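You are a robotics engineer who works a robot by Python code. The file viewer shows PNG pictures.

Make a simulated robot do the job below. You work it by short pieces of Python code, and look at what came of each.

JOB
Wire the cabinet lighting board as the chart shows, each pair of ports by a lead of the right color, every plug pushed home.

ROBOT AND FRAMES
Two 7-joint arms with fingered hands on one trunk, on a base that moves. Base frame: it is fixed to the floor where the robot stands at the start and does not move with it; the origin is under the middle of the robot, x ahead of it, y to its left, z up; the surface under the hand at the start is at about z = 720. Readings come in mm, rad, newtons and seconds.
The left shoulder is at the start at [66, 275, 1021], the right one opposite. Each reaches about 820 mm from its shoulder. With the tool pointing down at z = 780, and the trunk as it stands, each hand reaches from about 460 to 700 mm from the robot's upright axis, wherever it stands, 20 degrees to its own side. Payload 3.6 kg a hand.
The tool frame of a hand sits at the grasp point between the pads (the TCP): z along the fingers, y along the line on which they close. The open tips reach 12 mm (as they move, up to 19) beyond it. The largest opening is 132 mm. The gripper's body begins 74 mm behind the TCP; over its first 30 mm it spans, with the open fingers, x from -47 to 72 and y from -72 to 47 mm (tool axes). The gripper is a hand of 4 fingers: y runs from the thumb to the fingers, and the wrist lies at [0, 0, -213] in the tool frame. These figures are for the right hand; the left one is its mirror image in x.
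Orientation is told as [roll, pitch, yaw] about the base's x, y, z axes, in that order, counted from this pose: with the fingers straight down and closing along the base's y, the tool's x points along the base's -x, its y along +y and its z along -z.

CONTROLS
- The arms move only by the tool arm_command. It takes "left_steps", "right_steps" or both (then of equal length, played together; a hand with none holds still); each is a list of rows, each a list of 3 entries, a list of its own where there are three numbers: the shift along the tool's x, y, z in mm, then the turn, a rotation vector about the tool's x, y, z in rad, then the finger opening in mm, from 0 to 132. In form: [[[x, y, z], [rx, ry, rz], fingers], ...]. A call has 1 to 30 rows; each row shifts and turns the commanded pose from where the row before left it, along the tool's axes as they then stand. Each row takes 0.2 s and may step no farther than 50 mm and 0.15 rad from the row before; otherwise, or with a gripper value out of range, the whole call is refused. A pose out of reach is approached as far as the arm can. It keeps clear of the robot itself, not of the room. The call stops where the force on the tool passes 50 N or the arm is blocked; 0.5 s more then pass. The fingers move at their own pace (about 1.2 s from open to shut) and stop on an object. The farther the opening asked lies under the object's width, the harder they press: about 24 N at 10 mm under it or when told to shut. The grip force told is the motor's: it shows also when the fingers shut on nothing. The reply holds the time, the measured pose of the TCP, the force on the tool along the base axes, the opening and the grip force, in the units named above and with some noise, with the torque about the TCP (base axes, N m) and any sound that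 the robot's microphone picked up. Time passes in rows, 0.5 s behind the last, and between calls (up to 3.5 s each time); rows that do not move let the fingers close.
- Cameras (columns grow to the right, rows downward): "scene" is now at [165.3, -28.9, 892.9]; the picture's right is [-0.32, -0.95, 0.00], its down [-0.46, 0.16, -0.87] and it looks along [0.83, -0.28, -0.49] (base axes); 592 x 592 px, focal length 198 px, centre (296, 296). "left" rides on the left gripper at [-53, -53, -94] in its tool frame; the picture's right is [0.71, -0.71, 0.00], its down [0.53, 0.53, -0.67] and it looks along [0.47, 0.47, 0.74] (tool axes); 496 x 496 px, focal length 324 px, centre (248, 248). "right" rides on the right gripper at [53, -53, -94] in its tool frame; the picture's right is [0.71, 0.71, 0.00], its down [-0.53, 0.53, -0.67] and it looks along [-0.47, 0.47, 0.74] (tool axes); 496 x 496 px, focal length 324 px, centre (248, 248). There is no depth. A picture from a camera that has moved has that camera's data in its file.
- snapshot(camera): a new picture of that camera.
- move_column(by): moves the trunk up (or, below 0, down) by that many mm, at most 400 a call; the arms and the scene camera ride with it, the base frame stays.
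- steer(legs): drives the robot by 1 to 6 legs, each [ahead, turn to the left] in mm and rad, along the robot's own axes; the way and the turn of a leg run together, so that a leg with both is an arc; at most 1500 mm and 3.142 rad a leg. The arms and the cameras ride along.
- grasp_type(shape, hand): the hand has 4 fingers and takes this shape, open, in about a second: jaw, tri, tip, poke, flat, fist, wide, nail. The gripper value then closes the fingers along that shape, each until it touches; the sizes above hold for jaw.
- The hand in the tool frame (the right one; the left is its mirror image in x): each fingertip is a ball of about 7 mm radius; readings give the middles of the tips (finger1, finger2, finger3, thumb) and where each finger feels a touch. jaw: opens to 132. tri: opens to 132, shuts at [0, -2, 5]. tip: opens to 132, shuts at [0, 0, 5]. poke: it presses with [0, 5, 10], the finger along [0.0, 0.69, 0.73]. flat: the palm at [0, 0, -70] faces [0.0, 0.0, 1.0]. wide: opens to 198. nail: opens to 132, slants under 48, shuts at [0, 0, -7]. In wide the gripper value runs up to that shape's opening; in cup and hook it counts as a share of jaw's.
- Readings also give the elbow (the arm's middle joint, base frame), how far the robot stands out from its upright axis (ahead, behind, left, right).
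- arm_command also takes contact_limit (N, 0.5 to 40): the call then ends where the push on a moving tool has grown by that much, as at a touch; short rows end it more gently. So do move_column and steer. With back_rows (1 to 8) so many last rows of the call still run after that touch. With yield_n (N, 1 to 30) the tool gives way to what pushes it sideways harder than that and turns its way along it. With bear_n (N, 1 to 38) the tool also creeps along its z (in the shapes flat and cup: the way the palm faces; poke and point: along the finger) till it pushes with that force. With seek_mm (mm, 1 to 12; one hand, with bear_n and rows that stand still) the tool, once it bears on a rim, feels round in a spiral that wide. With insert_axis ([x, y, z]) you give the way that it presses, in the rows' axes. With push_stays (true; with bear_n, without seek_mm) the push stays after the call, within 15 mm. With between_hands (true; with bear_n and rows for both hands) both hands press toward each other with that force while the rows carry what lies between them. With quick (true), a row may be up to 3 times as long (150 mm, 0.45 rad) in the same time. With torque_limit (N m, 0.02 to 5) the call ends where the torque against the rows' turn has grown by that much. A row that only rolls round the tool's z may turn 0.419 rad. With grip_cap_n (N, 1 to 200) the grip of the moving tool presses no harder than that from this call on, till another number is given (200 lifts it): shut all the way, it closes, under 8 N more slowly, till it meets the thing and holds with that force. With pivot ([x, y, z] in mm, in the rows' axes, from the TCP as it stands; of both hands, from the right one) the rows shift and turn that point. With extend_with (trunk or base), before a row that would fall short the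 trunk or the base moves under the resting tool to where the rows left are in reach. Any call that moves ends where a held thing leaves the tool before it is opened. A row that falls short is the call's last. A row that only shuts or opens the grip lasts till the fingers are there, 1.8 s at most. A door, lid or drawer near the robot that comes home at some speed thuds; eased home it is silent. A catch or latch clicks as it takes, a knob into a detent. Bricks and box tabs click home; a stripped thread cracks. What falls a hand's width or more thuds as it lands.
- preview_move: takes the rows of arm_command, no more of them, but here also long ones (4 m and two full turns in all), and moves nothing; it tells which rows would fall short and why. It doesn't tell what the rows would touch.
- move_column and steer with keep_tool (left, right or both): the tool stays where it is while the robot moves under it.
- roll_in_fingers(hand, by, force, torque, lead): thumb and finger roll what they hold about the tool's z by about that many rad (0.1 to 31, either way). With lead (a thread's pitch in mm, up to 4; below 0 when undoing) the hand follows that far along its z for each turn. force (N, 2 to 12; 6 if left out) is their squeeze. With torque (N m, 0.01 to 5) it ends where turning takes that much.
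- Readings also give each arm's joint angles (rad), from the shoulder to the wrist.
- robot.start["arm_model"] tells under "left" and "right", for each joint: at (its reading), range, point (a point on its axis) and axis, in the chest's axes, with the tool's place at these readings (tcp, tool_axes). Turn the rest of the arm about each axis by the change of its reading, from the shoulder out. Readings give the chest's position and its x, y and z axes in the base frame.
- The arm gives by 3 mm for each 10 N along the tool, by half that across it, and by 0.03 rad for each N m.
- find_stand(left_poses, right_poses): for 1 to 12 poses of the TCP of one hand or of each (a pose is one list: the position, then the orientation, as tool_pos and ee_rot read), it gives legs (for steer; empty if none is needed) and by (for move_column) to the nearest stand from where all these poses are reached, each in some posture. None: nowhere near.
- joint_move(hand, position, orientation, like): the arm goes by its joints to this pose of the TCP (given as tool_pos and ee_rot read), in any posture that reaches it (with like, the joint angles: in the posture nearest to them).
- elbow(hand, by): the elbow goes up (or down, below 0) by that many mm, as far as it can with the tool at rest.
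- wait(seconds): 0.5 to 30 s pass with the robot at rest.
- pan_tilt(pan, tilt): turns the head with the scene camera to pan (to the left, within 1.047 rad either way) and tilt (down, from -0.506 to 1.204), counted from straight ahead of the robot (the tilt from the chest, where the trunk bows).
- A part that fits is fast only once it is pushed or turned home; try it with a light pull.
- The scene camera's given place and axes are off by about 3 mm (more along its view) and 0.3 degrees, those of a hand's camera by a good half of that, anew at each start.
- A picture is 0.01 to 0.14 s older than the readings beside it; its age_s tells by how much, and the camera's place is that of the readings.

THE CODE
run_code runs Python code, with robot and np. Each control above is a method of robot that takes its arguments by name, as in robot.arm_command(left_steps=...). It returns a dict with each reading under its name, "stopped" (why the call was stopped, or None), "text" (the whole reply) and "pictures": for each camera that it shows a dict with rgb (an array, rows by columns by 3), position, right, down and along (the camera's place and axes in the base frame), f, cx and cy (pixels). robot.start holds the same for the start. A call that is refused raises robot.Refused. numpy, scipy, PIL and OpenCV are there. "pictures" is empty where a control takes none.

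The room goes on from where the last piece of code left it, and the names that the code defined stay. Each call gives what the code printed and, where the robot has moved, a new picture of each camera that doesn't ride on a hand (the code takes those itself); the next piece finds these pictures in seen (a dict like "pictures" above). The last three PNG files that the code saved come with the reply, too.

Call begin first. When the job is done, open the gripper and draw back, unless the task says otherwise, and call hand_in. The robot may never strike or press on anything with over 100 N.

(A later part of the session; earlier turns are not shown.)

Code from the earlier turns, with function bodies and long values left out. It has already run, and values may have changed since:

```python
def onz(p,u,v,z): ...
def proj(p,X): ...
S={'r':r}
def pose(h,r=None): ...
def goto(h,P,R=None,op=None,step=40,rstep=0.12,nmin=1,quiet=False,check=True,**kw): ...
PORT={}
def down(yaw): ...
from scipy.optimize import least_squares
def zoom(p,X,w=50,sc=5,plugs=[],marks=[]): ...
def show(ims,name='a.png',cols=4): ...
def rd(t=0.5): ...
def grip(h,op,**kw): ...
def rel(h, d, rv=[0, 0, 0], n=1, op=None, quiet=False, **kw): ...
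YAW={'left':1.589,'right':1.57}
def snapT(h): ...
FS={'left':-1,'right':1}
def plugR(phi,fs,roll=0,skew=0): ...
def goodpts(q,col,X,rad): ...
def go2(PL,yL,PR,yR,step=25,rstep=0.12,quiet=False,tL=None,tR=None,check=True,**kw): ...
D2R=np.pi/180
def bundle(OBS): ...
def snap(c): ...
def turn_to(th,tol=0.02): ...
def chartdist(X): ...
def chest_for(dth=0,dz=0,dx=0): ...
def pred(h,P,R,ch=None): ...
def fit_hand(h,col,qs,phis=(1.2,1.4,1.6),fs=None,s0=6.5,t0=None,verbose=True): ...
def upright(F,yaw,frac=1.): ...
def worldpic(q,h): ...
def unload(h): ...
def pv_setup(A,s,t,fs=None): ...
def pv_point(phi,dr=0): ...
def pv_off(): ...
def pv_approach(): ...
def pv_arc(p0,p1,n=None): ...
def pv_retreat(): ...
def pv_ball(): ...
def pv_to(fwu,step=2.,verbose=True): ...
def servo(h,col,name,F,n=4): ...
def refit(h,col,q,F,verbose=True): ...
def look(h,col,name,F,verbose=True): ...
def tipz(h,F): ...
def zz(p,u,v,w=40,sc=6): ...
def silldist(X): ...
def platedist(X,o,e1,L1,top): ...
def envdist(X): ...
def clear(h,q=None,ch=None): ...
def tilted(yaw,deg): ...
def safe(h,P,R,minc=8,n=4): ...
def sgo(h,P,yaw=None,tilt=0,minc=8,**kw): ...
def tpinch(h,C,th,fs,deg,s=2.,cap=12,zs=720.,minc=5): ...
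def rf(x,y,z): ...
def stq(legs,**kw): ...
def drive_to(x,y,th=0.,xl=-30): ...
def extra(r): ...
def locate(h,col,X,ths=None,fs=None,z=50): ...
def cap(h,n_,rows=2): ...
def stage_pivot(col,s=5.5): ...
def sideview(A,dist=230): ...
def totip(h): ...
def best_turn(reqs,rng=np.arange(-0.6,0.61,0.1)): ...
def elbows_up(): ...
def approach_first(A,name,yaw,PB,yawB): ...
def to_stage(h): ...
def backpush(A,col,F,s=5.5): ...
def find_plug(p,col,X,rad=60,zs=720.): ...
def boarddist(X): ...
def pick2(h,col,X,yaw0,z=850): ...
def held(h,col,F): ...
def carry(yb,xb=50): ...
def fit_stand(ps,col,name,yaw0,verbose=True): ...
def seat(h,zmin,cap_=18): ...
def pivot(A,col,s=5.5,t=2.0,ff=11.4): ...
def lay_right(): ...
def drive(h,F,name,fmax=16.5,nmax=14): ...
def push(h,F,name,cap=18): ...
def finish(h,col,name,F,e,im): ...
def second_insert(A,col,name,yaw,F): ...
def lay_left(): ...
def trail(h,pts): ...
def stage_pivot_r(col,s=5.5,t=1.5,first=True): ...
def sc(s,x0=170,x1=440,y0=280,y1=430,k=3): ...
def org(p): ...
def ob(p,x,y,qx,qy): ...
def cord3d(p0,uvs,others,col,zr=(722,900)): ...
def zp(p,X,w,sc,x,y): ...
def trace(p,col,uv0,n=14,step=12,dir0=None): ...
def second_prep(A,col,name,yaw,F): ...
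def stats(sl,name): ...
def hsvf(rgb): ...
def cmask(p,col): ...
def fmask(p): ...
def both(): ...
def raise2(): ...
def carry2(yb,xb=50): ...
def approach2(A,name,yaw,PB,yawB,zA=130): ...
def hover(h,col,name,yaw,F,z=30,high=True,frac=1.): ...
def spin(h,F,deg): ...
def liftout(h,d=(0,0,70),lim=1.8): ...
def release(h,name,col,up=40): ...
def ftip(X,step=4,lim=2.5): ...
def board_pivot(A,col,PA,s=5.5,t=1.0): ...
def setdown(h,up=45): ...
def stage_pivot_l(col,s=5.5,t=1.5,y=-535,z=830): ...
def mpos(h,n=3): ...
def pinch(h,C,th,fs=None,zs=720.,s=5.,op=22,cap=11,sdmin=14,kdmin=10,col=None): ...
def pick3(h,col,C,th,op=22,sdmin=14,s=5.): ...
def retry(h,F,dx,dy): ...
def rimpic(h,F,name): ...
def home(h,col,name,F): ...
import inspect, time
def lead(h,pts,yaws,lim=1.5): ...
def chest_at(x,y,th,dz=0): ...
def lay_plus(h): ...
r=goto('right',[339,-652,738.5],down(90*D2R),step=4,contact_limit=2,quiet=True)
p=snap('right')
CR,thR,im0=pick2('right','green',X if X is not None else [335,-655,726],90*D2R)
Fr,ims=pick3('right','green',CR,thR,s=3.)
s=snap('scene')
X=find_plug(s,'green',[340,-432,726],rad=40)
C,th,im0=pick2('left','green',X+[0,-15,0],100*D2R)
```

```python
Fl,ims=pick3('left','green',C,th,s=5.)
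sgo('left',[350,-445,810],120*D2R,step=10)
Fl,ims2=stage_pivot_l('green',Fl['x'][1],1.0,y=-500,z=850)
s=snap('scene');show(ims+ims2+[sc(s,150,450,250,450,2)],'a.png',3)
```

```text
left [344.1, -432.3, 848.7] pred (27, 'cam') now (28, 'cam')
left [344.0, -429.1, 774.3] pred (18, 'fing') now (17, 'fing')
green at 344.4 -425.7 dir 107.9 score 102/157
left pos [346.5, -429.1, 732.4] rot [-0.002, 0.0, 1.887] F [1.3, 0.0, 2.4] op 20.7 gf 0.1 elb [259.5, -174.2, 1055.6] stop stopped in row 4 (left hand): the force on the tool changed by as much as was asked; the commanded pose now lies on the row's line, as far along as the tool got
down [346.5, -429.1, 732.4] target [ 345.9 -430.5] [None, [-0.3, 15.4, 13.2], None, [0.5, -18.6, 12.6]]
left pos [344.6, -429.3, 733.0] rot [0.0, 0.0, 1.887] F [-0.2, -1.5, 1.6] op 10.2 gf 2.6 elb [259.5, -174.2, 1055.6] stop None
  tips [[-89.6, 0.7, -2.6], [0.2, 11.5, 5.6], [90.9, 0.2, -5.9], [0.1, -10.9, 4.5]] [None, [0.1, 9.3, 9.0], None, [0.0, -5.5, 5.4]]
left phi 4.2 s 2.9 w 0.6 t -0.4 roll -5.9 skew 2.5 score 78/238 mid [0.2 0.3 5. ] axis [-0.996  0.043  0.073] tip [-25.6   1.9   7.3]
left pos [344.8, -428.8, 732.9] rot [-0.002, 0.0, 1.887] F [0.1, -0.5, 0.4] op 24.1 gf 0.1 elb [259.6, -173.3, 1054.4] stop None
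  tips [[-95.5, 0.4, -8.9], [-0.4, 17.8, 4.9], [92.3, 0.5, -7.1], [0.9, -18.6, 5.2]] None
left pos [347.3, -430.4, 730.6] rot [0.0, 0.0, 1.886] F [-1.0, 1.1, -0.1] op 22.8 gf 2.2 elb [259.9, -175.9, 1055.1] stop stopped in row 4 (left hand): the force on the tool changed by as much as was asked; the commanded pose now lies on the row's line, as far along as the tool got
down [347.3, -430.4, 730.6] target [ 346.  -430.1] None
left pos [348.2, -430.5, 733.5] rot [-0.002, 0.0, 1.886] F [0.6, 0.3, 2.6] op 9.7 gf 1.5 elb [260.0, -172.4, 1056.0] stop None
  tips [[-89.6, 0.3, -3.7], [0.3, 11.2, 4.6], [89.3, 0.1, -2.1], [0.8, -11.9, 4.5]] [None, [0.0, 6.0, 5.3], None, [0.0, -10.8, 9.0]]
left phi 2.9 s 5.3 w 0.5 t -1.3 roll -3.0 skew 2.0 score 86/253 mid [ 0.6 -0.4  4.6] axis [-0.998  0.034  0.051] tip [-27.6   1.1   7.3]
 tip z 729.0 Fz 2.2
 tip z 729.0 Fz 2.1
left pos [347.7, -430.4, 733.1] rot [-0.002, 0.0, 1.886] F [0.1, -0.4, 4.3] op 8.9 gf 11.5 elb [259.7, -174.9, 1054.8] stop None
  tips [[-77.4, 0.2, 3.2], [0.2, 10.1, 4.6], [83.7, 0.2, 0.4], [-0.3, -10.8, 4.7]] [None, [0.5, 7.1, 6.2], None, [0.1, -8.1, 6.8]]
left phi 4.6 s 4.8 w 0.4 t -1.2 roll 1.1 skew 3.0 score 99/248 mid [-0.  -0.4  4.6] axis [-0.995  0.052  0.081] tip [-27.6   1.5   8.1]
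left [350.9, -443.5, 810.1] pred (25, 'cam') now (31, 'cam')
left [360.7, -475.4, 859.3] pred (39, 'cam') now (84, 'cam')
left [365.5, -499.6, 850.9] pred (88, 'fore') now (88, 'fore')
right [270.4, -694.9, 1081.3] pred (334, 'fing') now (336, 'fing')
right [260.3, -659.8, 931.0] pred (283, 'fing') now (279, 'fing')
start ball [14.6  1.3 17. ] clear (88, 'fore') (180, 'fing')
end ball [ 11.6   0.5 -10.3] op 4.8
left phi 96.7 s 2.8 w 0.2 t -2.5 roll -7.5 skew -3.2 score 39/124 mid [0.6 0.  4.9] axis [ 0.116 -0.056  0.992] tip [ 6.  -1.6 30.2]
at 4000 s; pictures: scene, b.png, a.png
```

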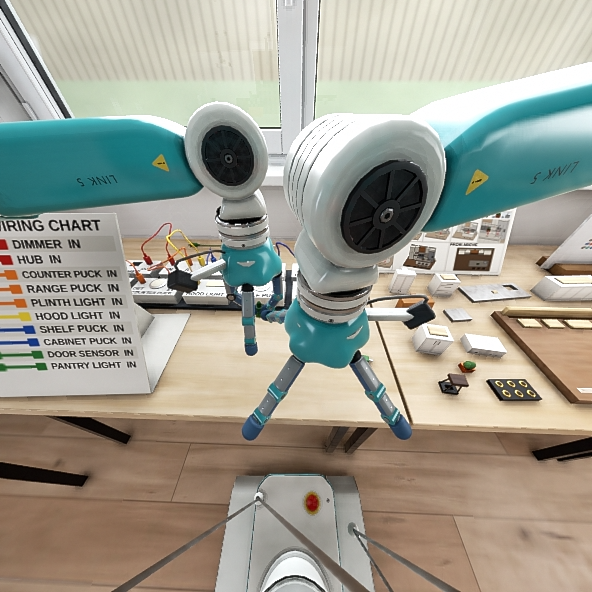

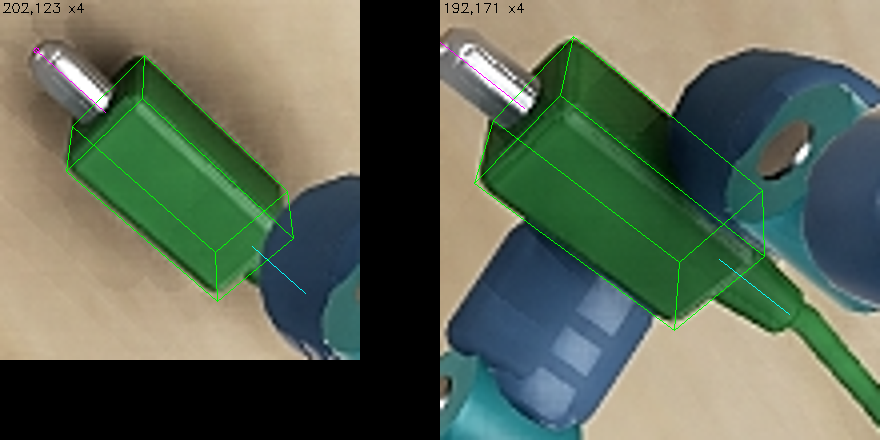

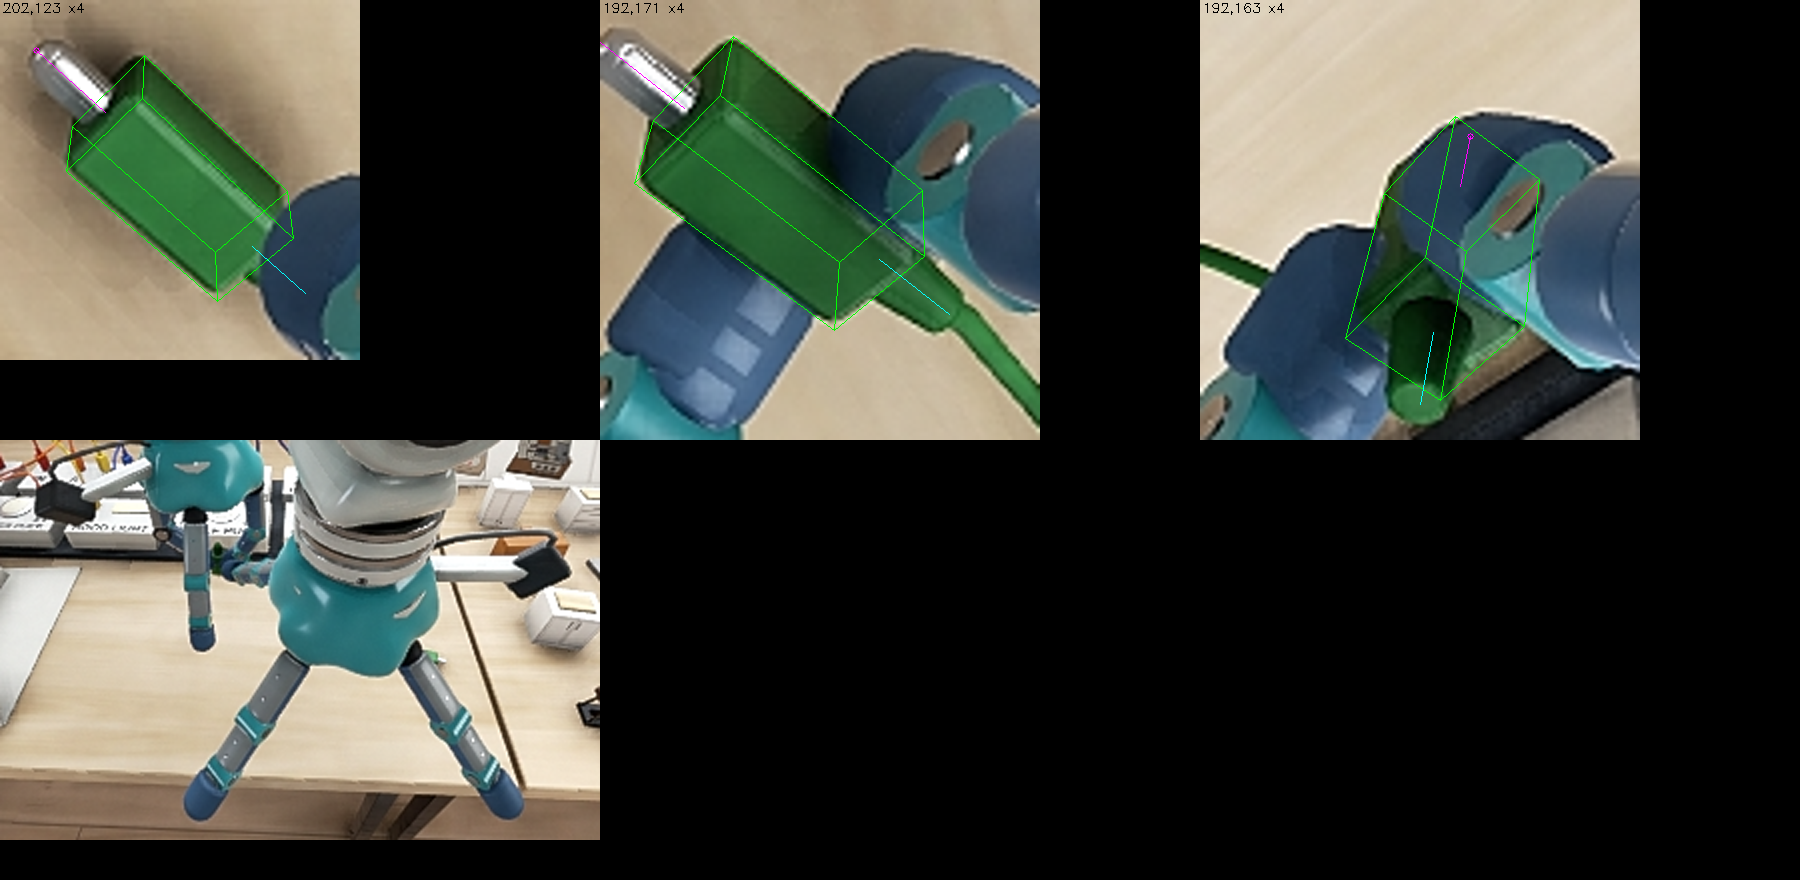

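```python
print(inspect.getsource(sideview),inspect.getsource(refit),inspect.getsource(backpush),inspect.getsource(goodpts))
sgo('right',pose('right')[0]+[-5,-70,30],None,step=15);rd()
pr_=snap('right');s=snap('scene');p,q=snapT('left');P,R=pose('left')
show([zoom(pr_,P-[0,0,12],45,8,[(P+R@Fl['C'],R@Fl['R'])]),zoom(s,P-[0,0,12],30,12,[(P+R@Fl['C'],R@Fl['R'])]),zoom(q,[0,0,10],60,6),pr_['rgb']],'a.png',2)
```

```text
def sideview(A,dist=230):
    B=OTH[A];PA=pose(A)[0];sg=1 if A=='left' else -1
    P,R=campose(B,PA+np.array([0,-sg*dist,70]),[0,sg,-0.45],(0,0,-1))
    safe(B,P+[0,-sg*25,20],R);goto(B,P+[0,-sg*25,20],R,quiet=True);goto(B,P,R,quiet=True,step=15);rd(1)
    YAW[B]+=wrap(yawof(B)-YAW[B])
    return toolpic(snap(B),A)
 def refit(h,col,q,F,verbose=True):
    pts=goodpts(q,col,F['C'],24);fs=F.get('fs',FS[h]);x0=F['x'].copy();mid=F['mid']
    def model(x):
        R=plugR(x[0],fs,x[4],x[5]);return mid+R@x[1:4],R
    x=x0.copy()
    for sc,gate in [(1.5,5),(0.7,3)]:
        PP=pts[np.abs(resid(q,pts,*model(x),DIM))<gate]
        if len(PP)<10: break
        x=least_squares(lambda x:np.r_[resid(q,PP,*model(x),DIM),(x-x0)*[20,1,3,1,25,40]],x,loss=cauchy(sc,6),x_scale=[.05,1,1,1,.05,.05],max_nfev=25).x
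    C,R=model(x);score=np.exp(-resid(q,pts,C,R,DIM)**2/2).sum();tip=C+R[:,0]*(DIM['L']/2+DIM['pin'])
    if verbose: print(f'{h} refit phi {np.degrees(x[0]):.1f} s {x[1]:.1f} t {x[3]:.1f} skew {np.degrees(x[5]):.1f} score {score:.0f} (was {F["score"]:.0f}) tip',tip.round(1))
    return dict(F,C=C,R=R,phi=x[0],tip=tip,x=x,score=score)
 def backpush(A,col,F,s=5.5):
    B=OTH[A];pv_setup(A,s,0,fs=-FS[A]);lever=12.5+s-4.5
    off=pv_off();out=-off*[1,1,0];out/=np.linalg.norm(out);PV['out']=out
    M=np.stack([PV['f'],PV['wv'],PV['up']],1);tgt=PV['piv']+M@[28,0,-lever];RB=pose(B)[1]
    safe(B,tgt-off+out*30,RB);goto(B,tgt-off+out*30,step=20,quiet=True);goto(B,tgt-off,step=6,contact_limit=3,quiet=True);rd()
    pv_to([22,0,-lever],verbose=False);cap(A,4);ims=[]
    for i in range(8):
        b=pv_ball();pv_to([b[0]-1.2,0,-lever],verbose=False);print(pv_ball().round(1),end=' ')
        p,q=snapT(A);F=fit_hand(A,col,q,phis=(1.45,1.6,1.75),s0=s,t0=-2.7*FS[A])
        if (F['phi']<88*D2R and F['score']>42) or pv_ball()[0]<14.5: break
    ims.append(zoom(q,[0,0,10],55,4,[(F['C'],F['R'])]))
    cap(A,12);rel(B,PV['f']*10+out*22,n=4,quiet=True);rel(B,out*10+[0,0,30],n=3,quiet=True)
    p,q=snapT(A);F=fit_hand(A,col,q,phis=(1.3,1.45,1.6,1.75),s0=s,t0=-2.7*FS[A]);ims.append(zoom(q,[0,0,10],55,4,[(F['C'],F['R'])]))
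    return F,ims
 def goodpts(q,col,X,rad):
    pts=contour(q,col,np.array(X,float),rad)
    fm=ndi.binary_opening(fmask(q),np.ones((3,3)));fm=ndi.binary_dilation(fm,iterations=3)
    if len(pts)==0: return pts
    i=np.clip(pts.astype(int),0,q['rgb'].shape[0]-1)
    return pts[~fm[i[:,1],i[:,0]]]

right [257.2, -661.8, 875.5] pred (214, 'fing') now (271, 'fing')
at 4002 s; pictures: scene, a.png
```

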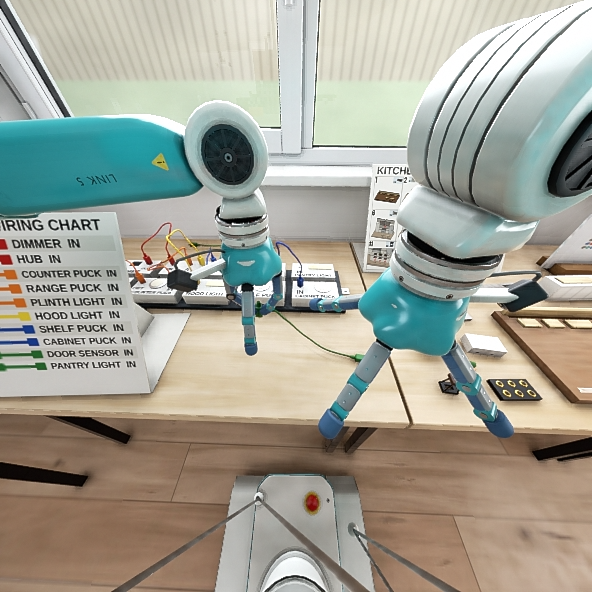

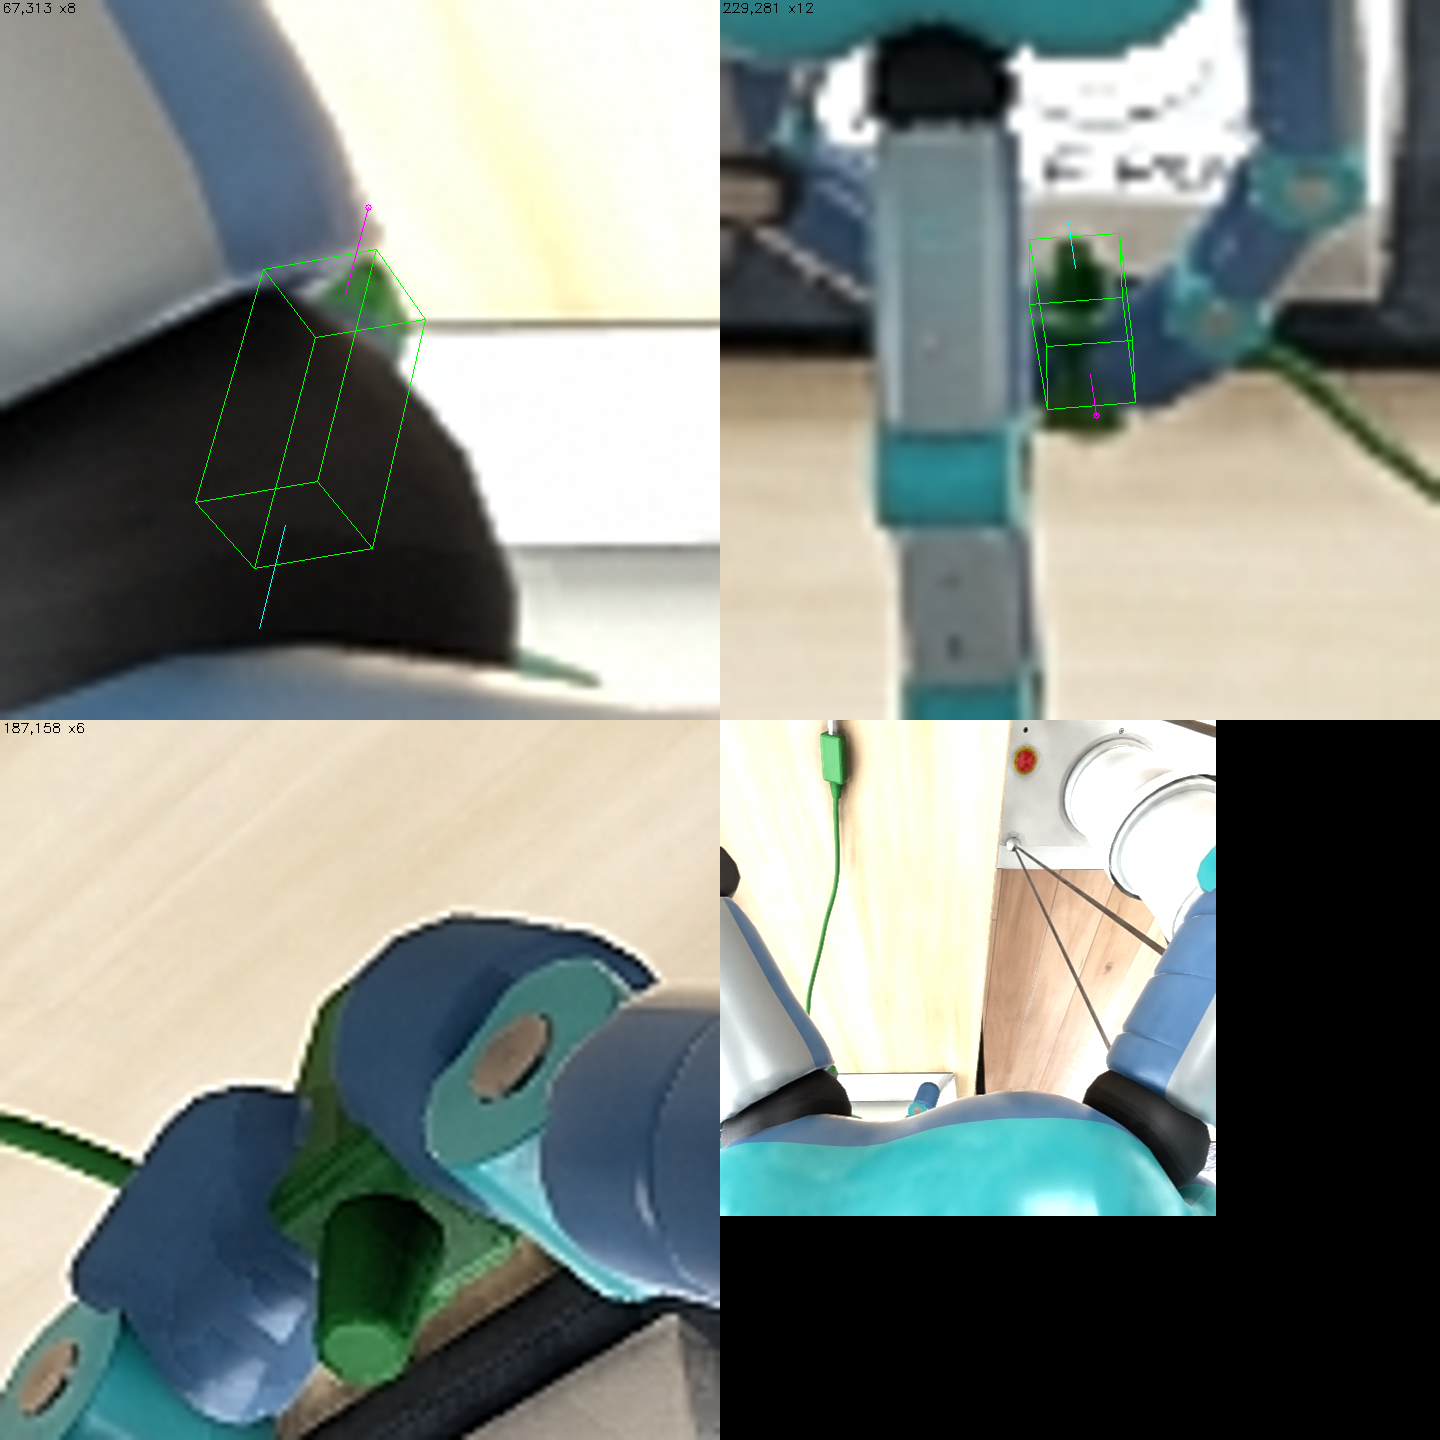

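```python
PRsave=pose('right');YRsave=YAW['right']
qs=sideview('left',200)
p,q=snapT('left')
F2=fit_hand('left','green',[q,qs],phis=(1.4,1.6,1.75),s0=5.5)
show([zoom(qs,[0,0,10],45,8,[(F2['C'],F2['R'])]),zoom(q,[0,0,10],60,6,[(F2['C'],F2['R'])]),qs['rgb']],'a.png',2)
```

```text
left phi 101.8 s 3.4 w 0.6 t -4.8 roll 9.0 skew 2.9 score 53/271 mid [-0.2 -0.3  4.4] axis [0.204 0.051 0.978] tip [ 9.8  2.4 29.2]
at 4005 s; pictures: scene, a.png
```

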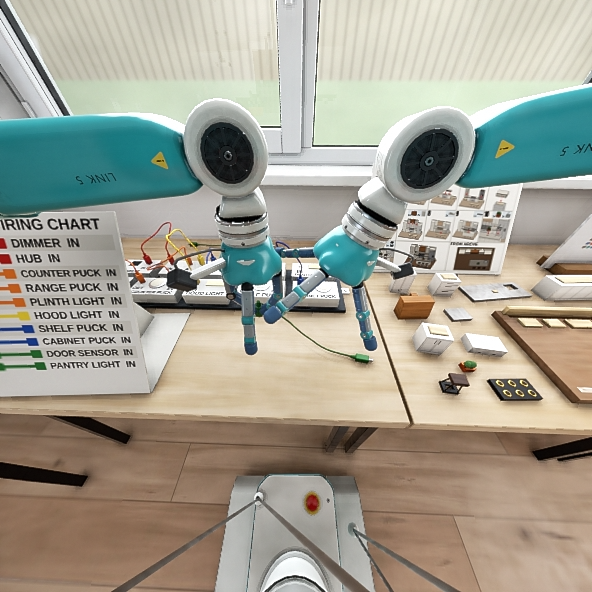

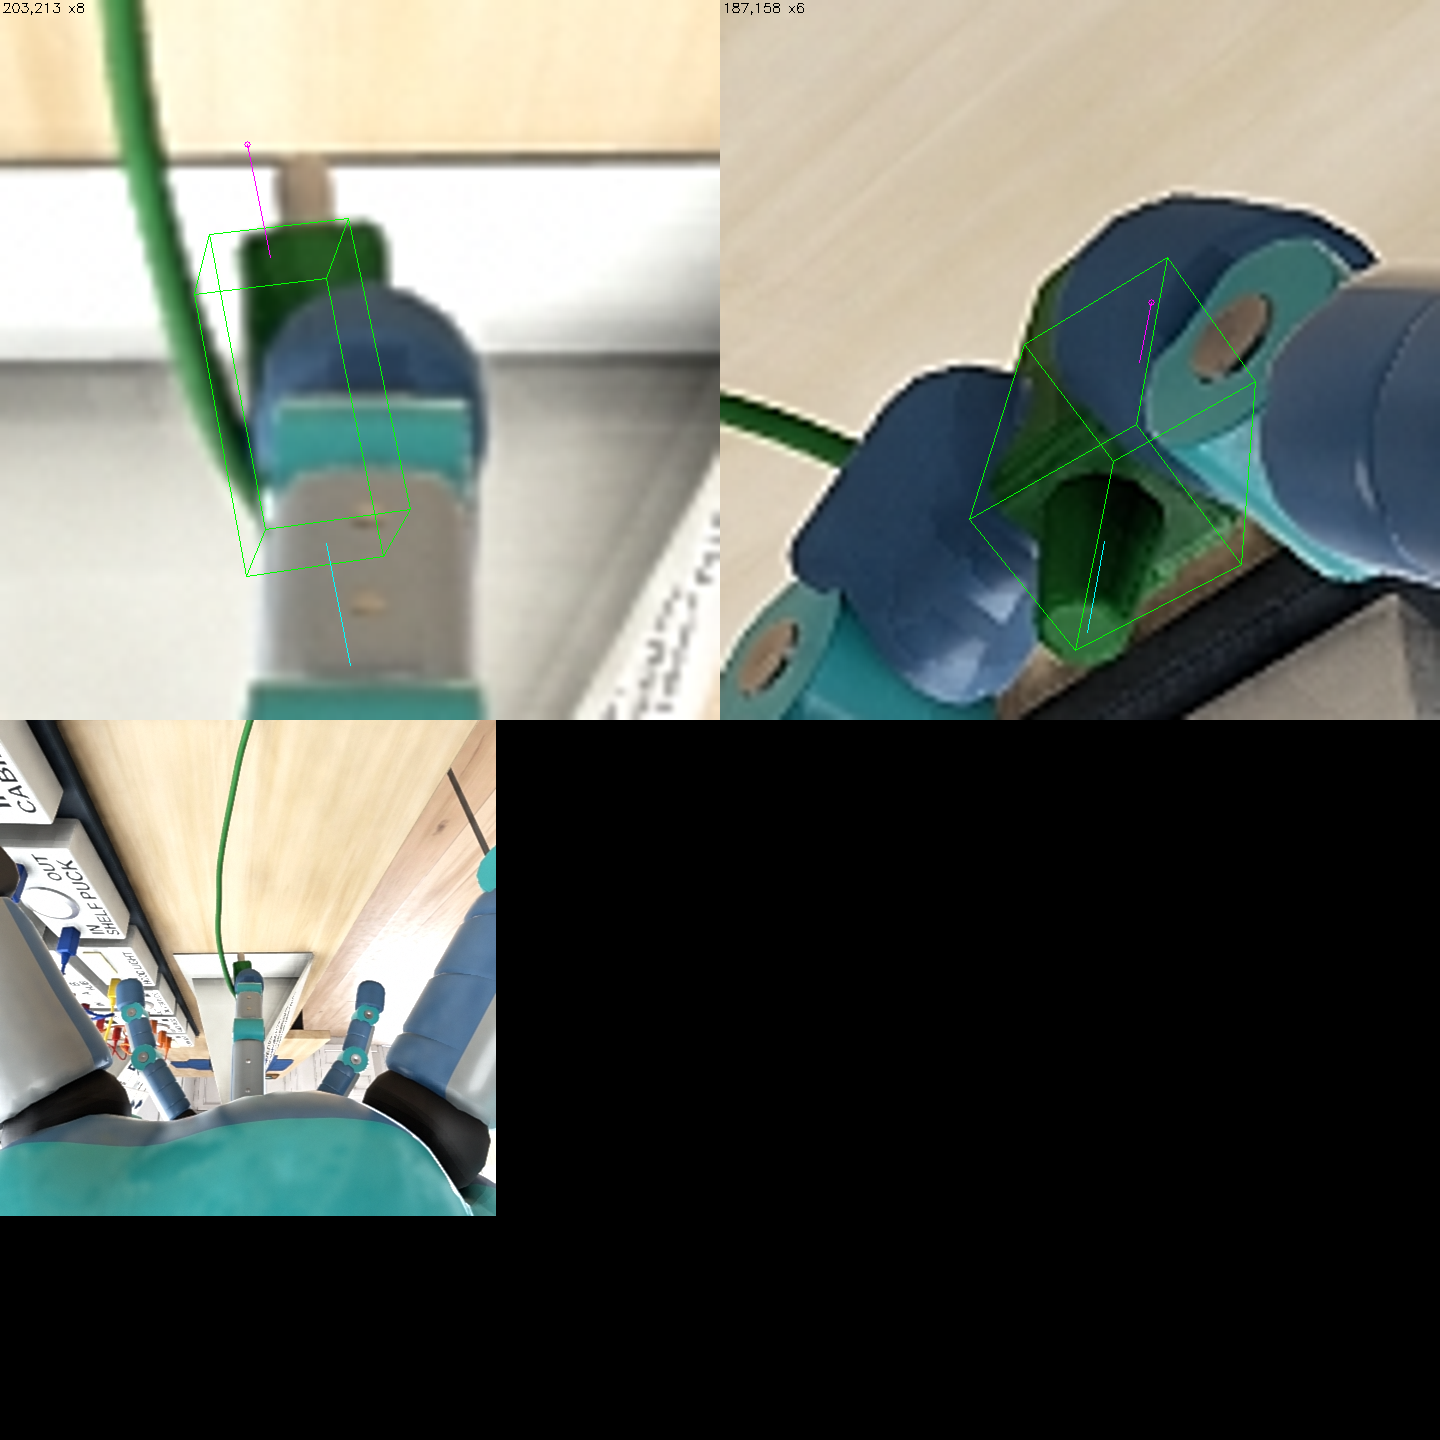

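```python
def manfit(obs,F0,wy=2.):
    fs=FS['left'] if 'h' not in F0 else FS[F0['h']];mid=F0['mid']
    def model(x):
        R=plugR(x[0],fs,x[4],x[5]);return mid+R@x[1:4],R
    def f(x):
        C,R=model(x);return np.r_[np.concatenate([proj(q_,C+R[:,0]*a)-[u,v] for q_,a,u,v in obs]),x[2]*wy,x[4]*30,x[5]*20]
    o=least_squares(f,[1.6,5,0,-2,0,0.]);x=o.x;C,R=model(x);tip=C+R[:,0]*23
    print('phi %.1f'%np.degrees(x[0]),x[1:4].round(1),'skew %.1f'%np.degrees(x[5]),'tip',tip.round(1),'res',o.fun.round(1))
    return dict(F0,C=C,R=R,phi=x[0],tip=tip,x=x)
F3=manfit([(qs,23,241.1,232.1),(qs,12.5,242.2,242.5),(q,-22.5,247.5,263.3),(q,-12.5,250.8,243.8)],F2)
F4=refit('left','green',q,F3)
show([zoom(qs,[0,0,10],45,8,[(F3['C'],F3['R'])]),zoom(q,[0,0,10],60,6,[(F3['C'],F3['R'])]),zoom(qs,[0,0,10],45,8,[(F4['C'],F4['R'])]),zoom(q,[0,0,10],60,6,[(F4['C'],F4['R'])])],'a.png',2)
print(S['r']['left_fingertips'],S['r'].get('left_touch'),S['r']['left_opening'],S['r']['left_grasp_force'])
```

```text
phi 94.8 [ 4.6  0.2 -3. ] skew -3.7 tip [ 5.  -1.9 31.5] res [ 0.1 -1.3 -0.1  1.6  0.3 -0.7 -0.1  0.4  0.4  0.1 -1.3]
left refit phi 96.3 s 4.1 t -3.7 skew -4.3 score 45 (was 53) tip [ 6.4 -2.3 30.8]
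[[-75.7, -0.1, 4.0], [-0.7, 7.1, 3.6], [75.7, 0.1, 3.4], [0.3, -7.7, 5.1]] [None, [0.9, 5.9, 5.8], None, [-0.4, -7.0, 4.2]] 5.2 14.3
at 4005 s; pictures: a.png
```

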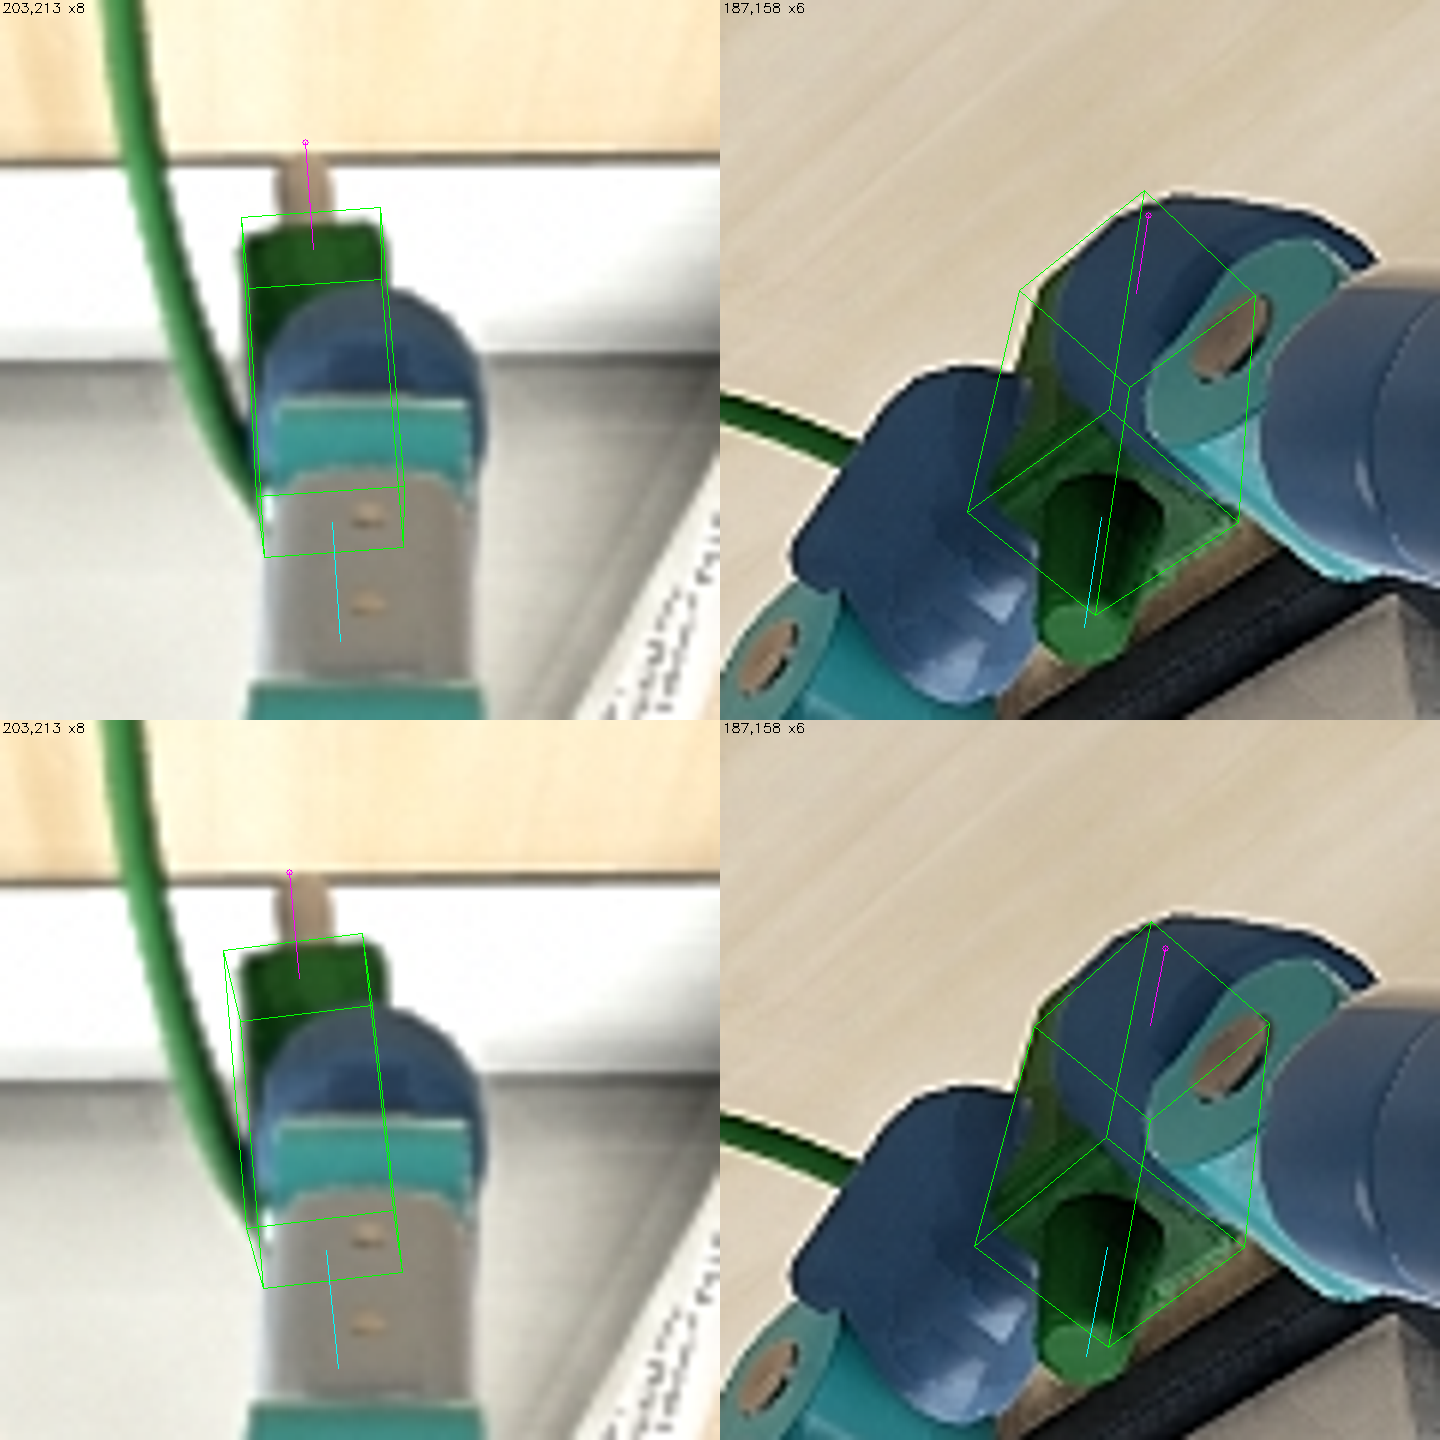

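```python
Fl=dict(F3);Fl['tip']=np.array([5.4,-2.0,31.0]);Fl['score']=45;qref=q
P,R=pose('right');goto('right',P+[0,-60,40],R,quiet=True,step=15)
print(np.degrees(YAW['right']))
sgo('right',[300,-740,930],70*D2R,step=20)
totip('right')
sgo('left',[362,-520,820],150*D2R,step=10)
sgo('left',[360,-535,790],135*D2R,step=10);rd()
s=snap('scene');X=find_plug(s,'green',[340,-710,726],rad=50);print(X)
CR,thR,im0=pick2('right','green',X,80*D2R)
print(np.linalg.norm((CR-pose('left')[0])[:2]),S['r']['left_opening'])
show([im0,sc(snap('scene'),150,450,250,450,3)])
```

```text
42.1123979421155
right [300.3, -742.7, 928.1] pred (260, 'fing') now (306, 'fing')
left [363.0, -520.2, 819.9] pred (86, 'fore') now (87, 'fore')
left [360.5, -535.0, 791.1] pred (86, 'fore') now (86, 'fore')
[ 330.881 -707.757  726.   ]
right [321.6, -699.8, 850.1] pred (287, 'fing') now (285, 'fing')
found [ 336.157 -709.924  726.   ]
green at 336.2 -710.7 dir -91.2 score 119/187
179.21377207290152 3.8
at 4018 s; pictures: scene, a.png
```

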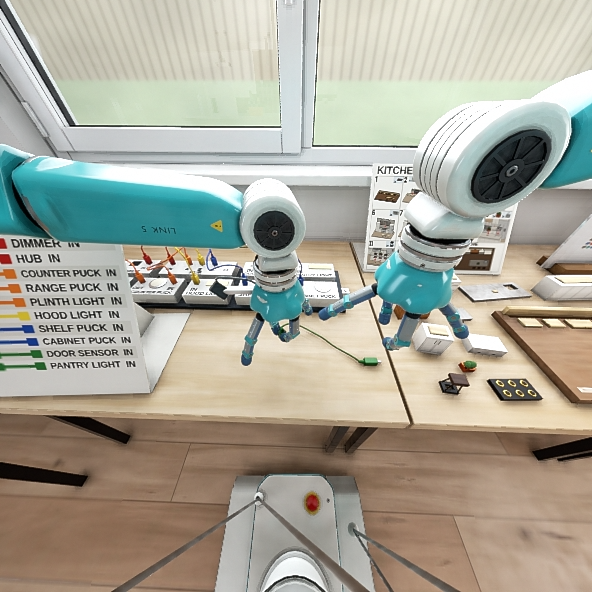

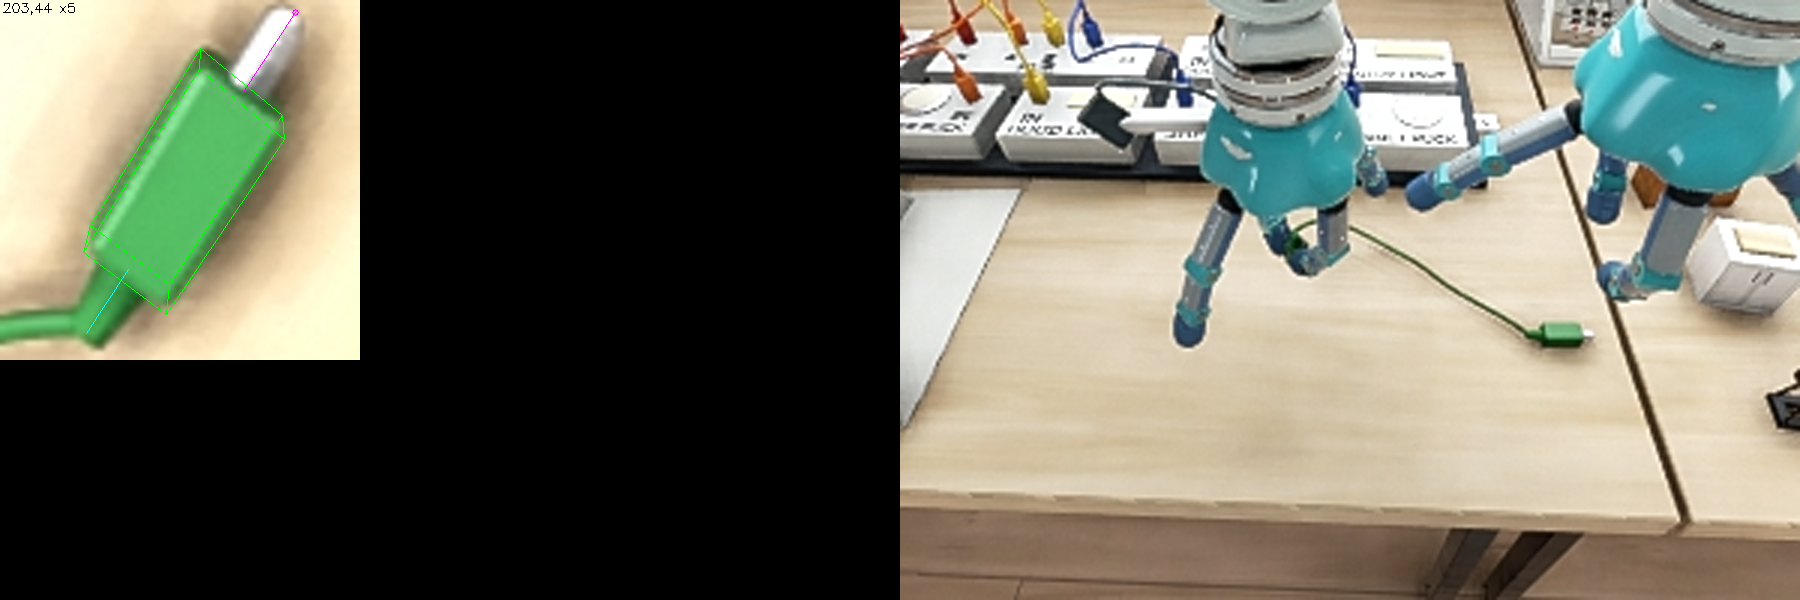

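```python
sgo('left',[352,-545,785],135*D2R,step=8)
Fr,ims=pick3('right','green',CR,thR,s=5.)
sgo('right',[340,-700,860],None,step=12);both()
sgo('right',[350,-700,860],45*D2R,step=12);both();rd()
p,q=snapT('left');pr_=snap('right')
show(ims+[zoom(q,[0,0,10],55,4,[(Fl['C'],Fl['R'])]),p['rgb'],pr_['rgb'],sc(snap('scene'),200,450,230,430,2)],'a.png',3);print(S['r']['left_opening'],S['r']['right_opening'])
```

```text
left [351.7, -546.8, 785.4] pred (87, 'fore') now (91, 'fore')
right [337.9, -706.7, 851.0] pred (285, 'fing') now (290, 'fing')
right [335.3, -704.6, 772.1] pred (261, 'cam') now (264, 'cam')
green at 332.6 -711.5 dir -88.9 score 130/150
right [331.3, -706.5, 771.5] pred (260, 'cam') now (263, 'cam')
green at 334.3 -712.2 dir -88.7 score 105/126
right pos [334.8, -708.4, 733.2] rot [-0.001, -0.003, 1.592] F [1.7, 0.2, 2.2] op 21.4 gf 0.1 elb [275.6, -951.4, 1096.0] stop stopped in row 3 (right hand): the force on the tool changed by as much as was asked; the commanded pose now lies on the row's line, as far along as the tool got
down [334.8, -708.4, 733.2] target [ 334.1 -707.2] [None, None, None, [-0.4, -19.1, 12.9]]
right pos [334.3, -708.2, 733.3] rot [0.001, -0.003, 1.592] F [-0.4, 0.5, 1.1] op 9.1 gf 2.6 elb [275.6, -951.4, 1096.0] stop None
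  tips [[91.8, -0.1, -5.3], [0.4, 11.9, 5.5], [-93.1, -0.2, -6.2], [-0.4, -11.0, 5.8]] [None, [-0.3, 8.0, 7.6], None, [0.2, -8.0, 8.0]]
right phi 2.6 s 3.8 w -0.3 t -0.1 roll 1.0 skew 1.4 score 103/144 mid [0.  0.5 5.6] axis [0.999 0.024 0.045] tip [26.7  0.8  6.7]
 tip z 727.6 Fz 1.8
 tip z 727.8 Fz 4.0
right pos [334.4, -707.7, 732.3] rot [-0.003, -0.001, 1.591] F [0.8, -0.2, 3.6] op 10.3 gf 11.3 elb [274.9, -951.3, 1094.8] stop None
  tips [[84.1, -0.2, 0.0], [0.5, 10.7, 5.0], [-85.4, -0.7, -0.9], [0.6, -10.0, 4.2]] [None, [0.3, 7.0, 4.7], None, [-0.4, -6.3, 6.6]]
right phi 3.5 s 2.9 w 0.4 t 0.8 roll -1.5 skew 1.6 score 101/130 mid [0.6 0.3 4.6] axis [0.998 0.027 0.061] tip [26.3  1.5  7. ]
right [341.6, -700.3, 864.1] pred (272, 'cam') now (294, 'fing')
right [349.5, -699.8, 857.8] pred (284, 'fing') now (285, 'fing')
3.8 10.2
at 4042 s; pictures: scene, b.png, a.png
```

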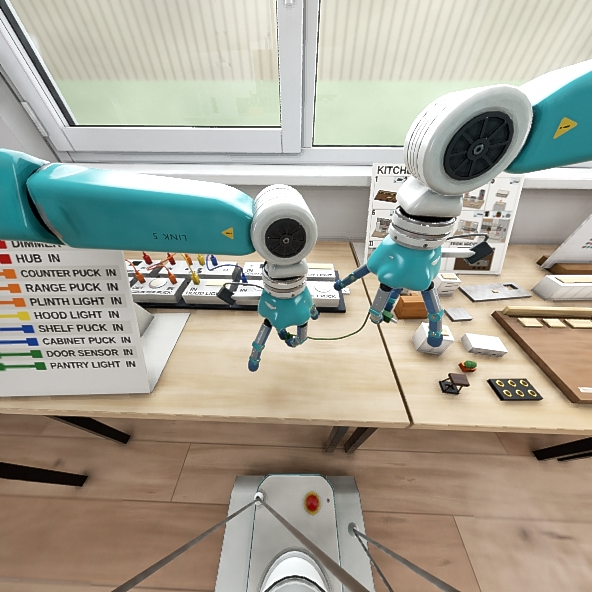

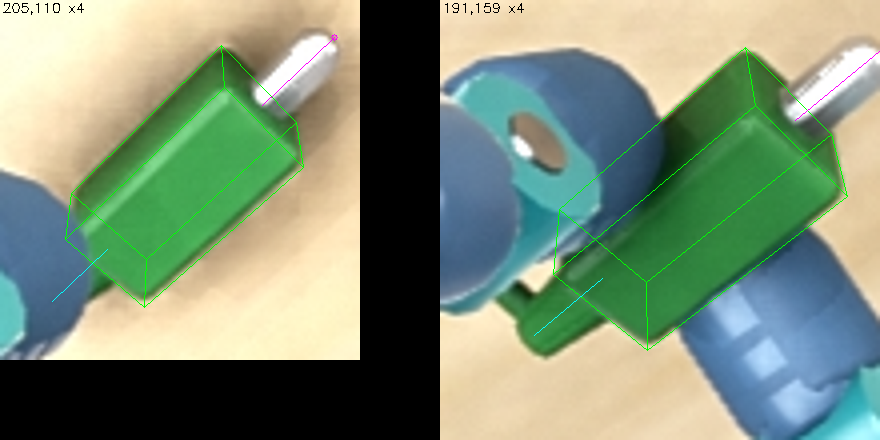

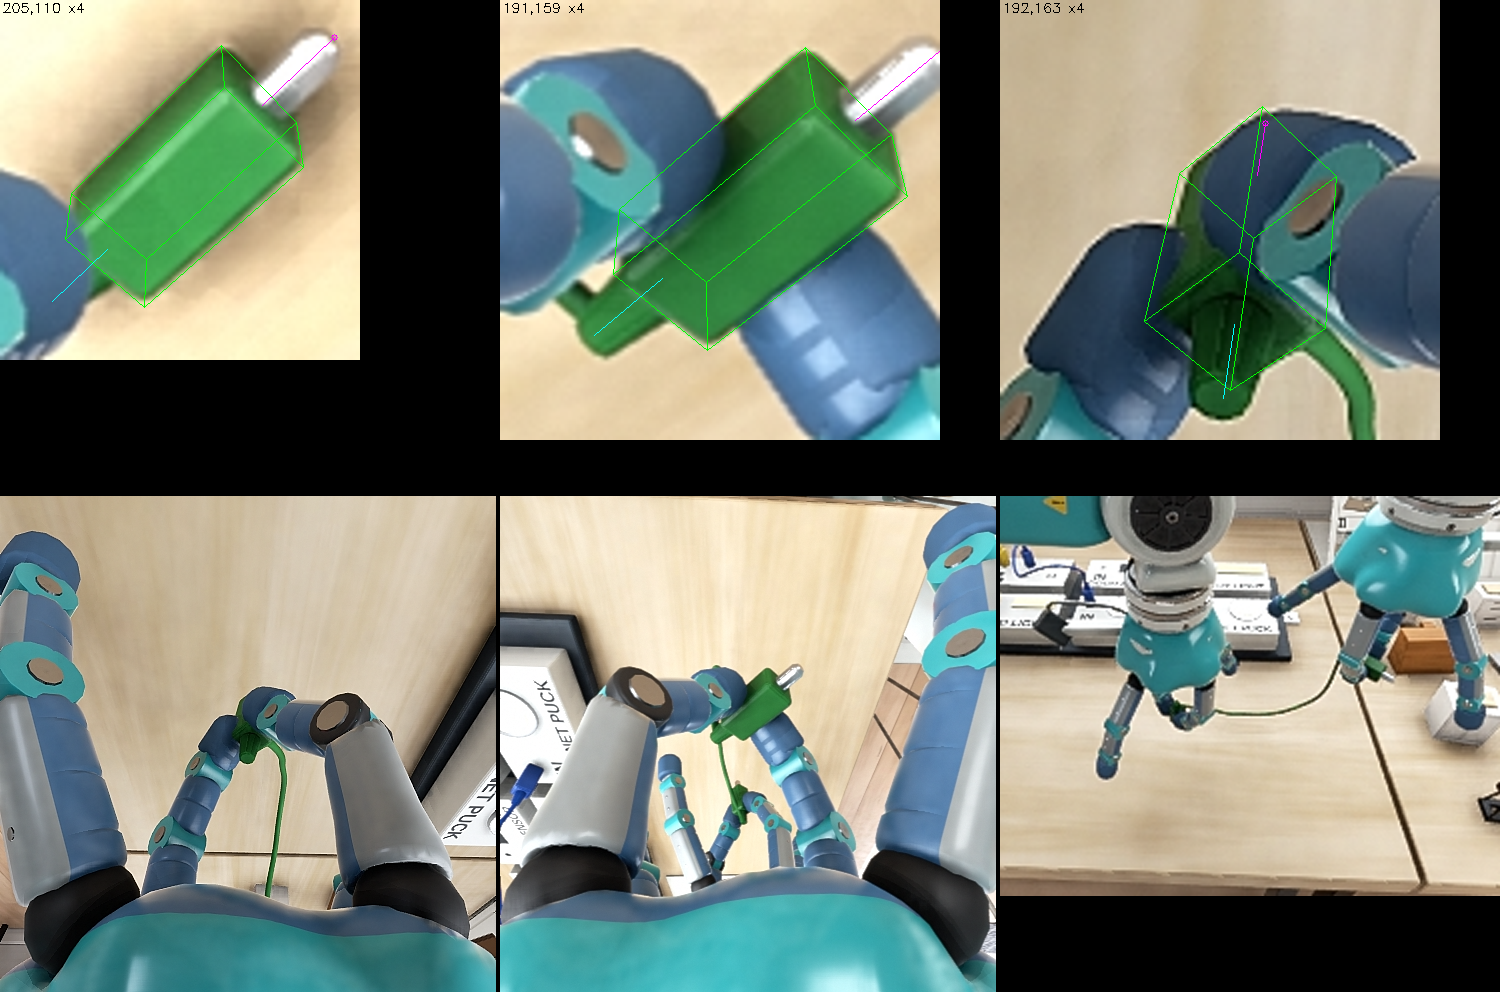

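```python
go2([355,-540,880],135*D2R,[352,-702,900],45*D2R,quiet=True,step=15);both()
go2([370,-525,1010],135*D2R,[370,-687,1025],45*D2R,quiet=True,step=15);both()
carry2(-420,50)
print(S['r']['left_opening'],S['r']['right_opening'],clear('left'),clear('right'))
H=PORT['hubD'];Ri=upright(Fl,137*D2R);Pi=H-Ri@Fl['tip']
for d in (-0.2,-0.1,0,0.1,0.2): print(d,pred('left',Pi-[0,0,14],Ri,chest_for(d)),pred('right',[612,-525,850],down(45*D2R),chest_for(d)))
```

```text
elbows [324.9, -225.4, 1280.1] [312.6, -900.0, 1300.5]
base [  53.7   -402.3      0.008]
3.7 10.1 (127, 'fing') (223, 'fing')
-0.2 ((51, 'fore'), 0.0, 0.48) ((151, 'fing'), 5.7, 0.19)
-0.1 ((41, 'fore'), 12.7, 0.19) ((149, 'fing'), 0.0, 0.66)
0 ((35, 'fore'), 29.4, 0.19) ((149, 'fing'), 0.0, 0.94)
0.1 ((29, 'fore'), 45.6, 0.19) ((149, 'fing'), 0.0, 1.14)
0.2 ((22, 'fore'), 61.4, 0.19) ((149, 'fing'), 0.0, 1.32)
at 4063 s; pictures: scene
```

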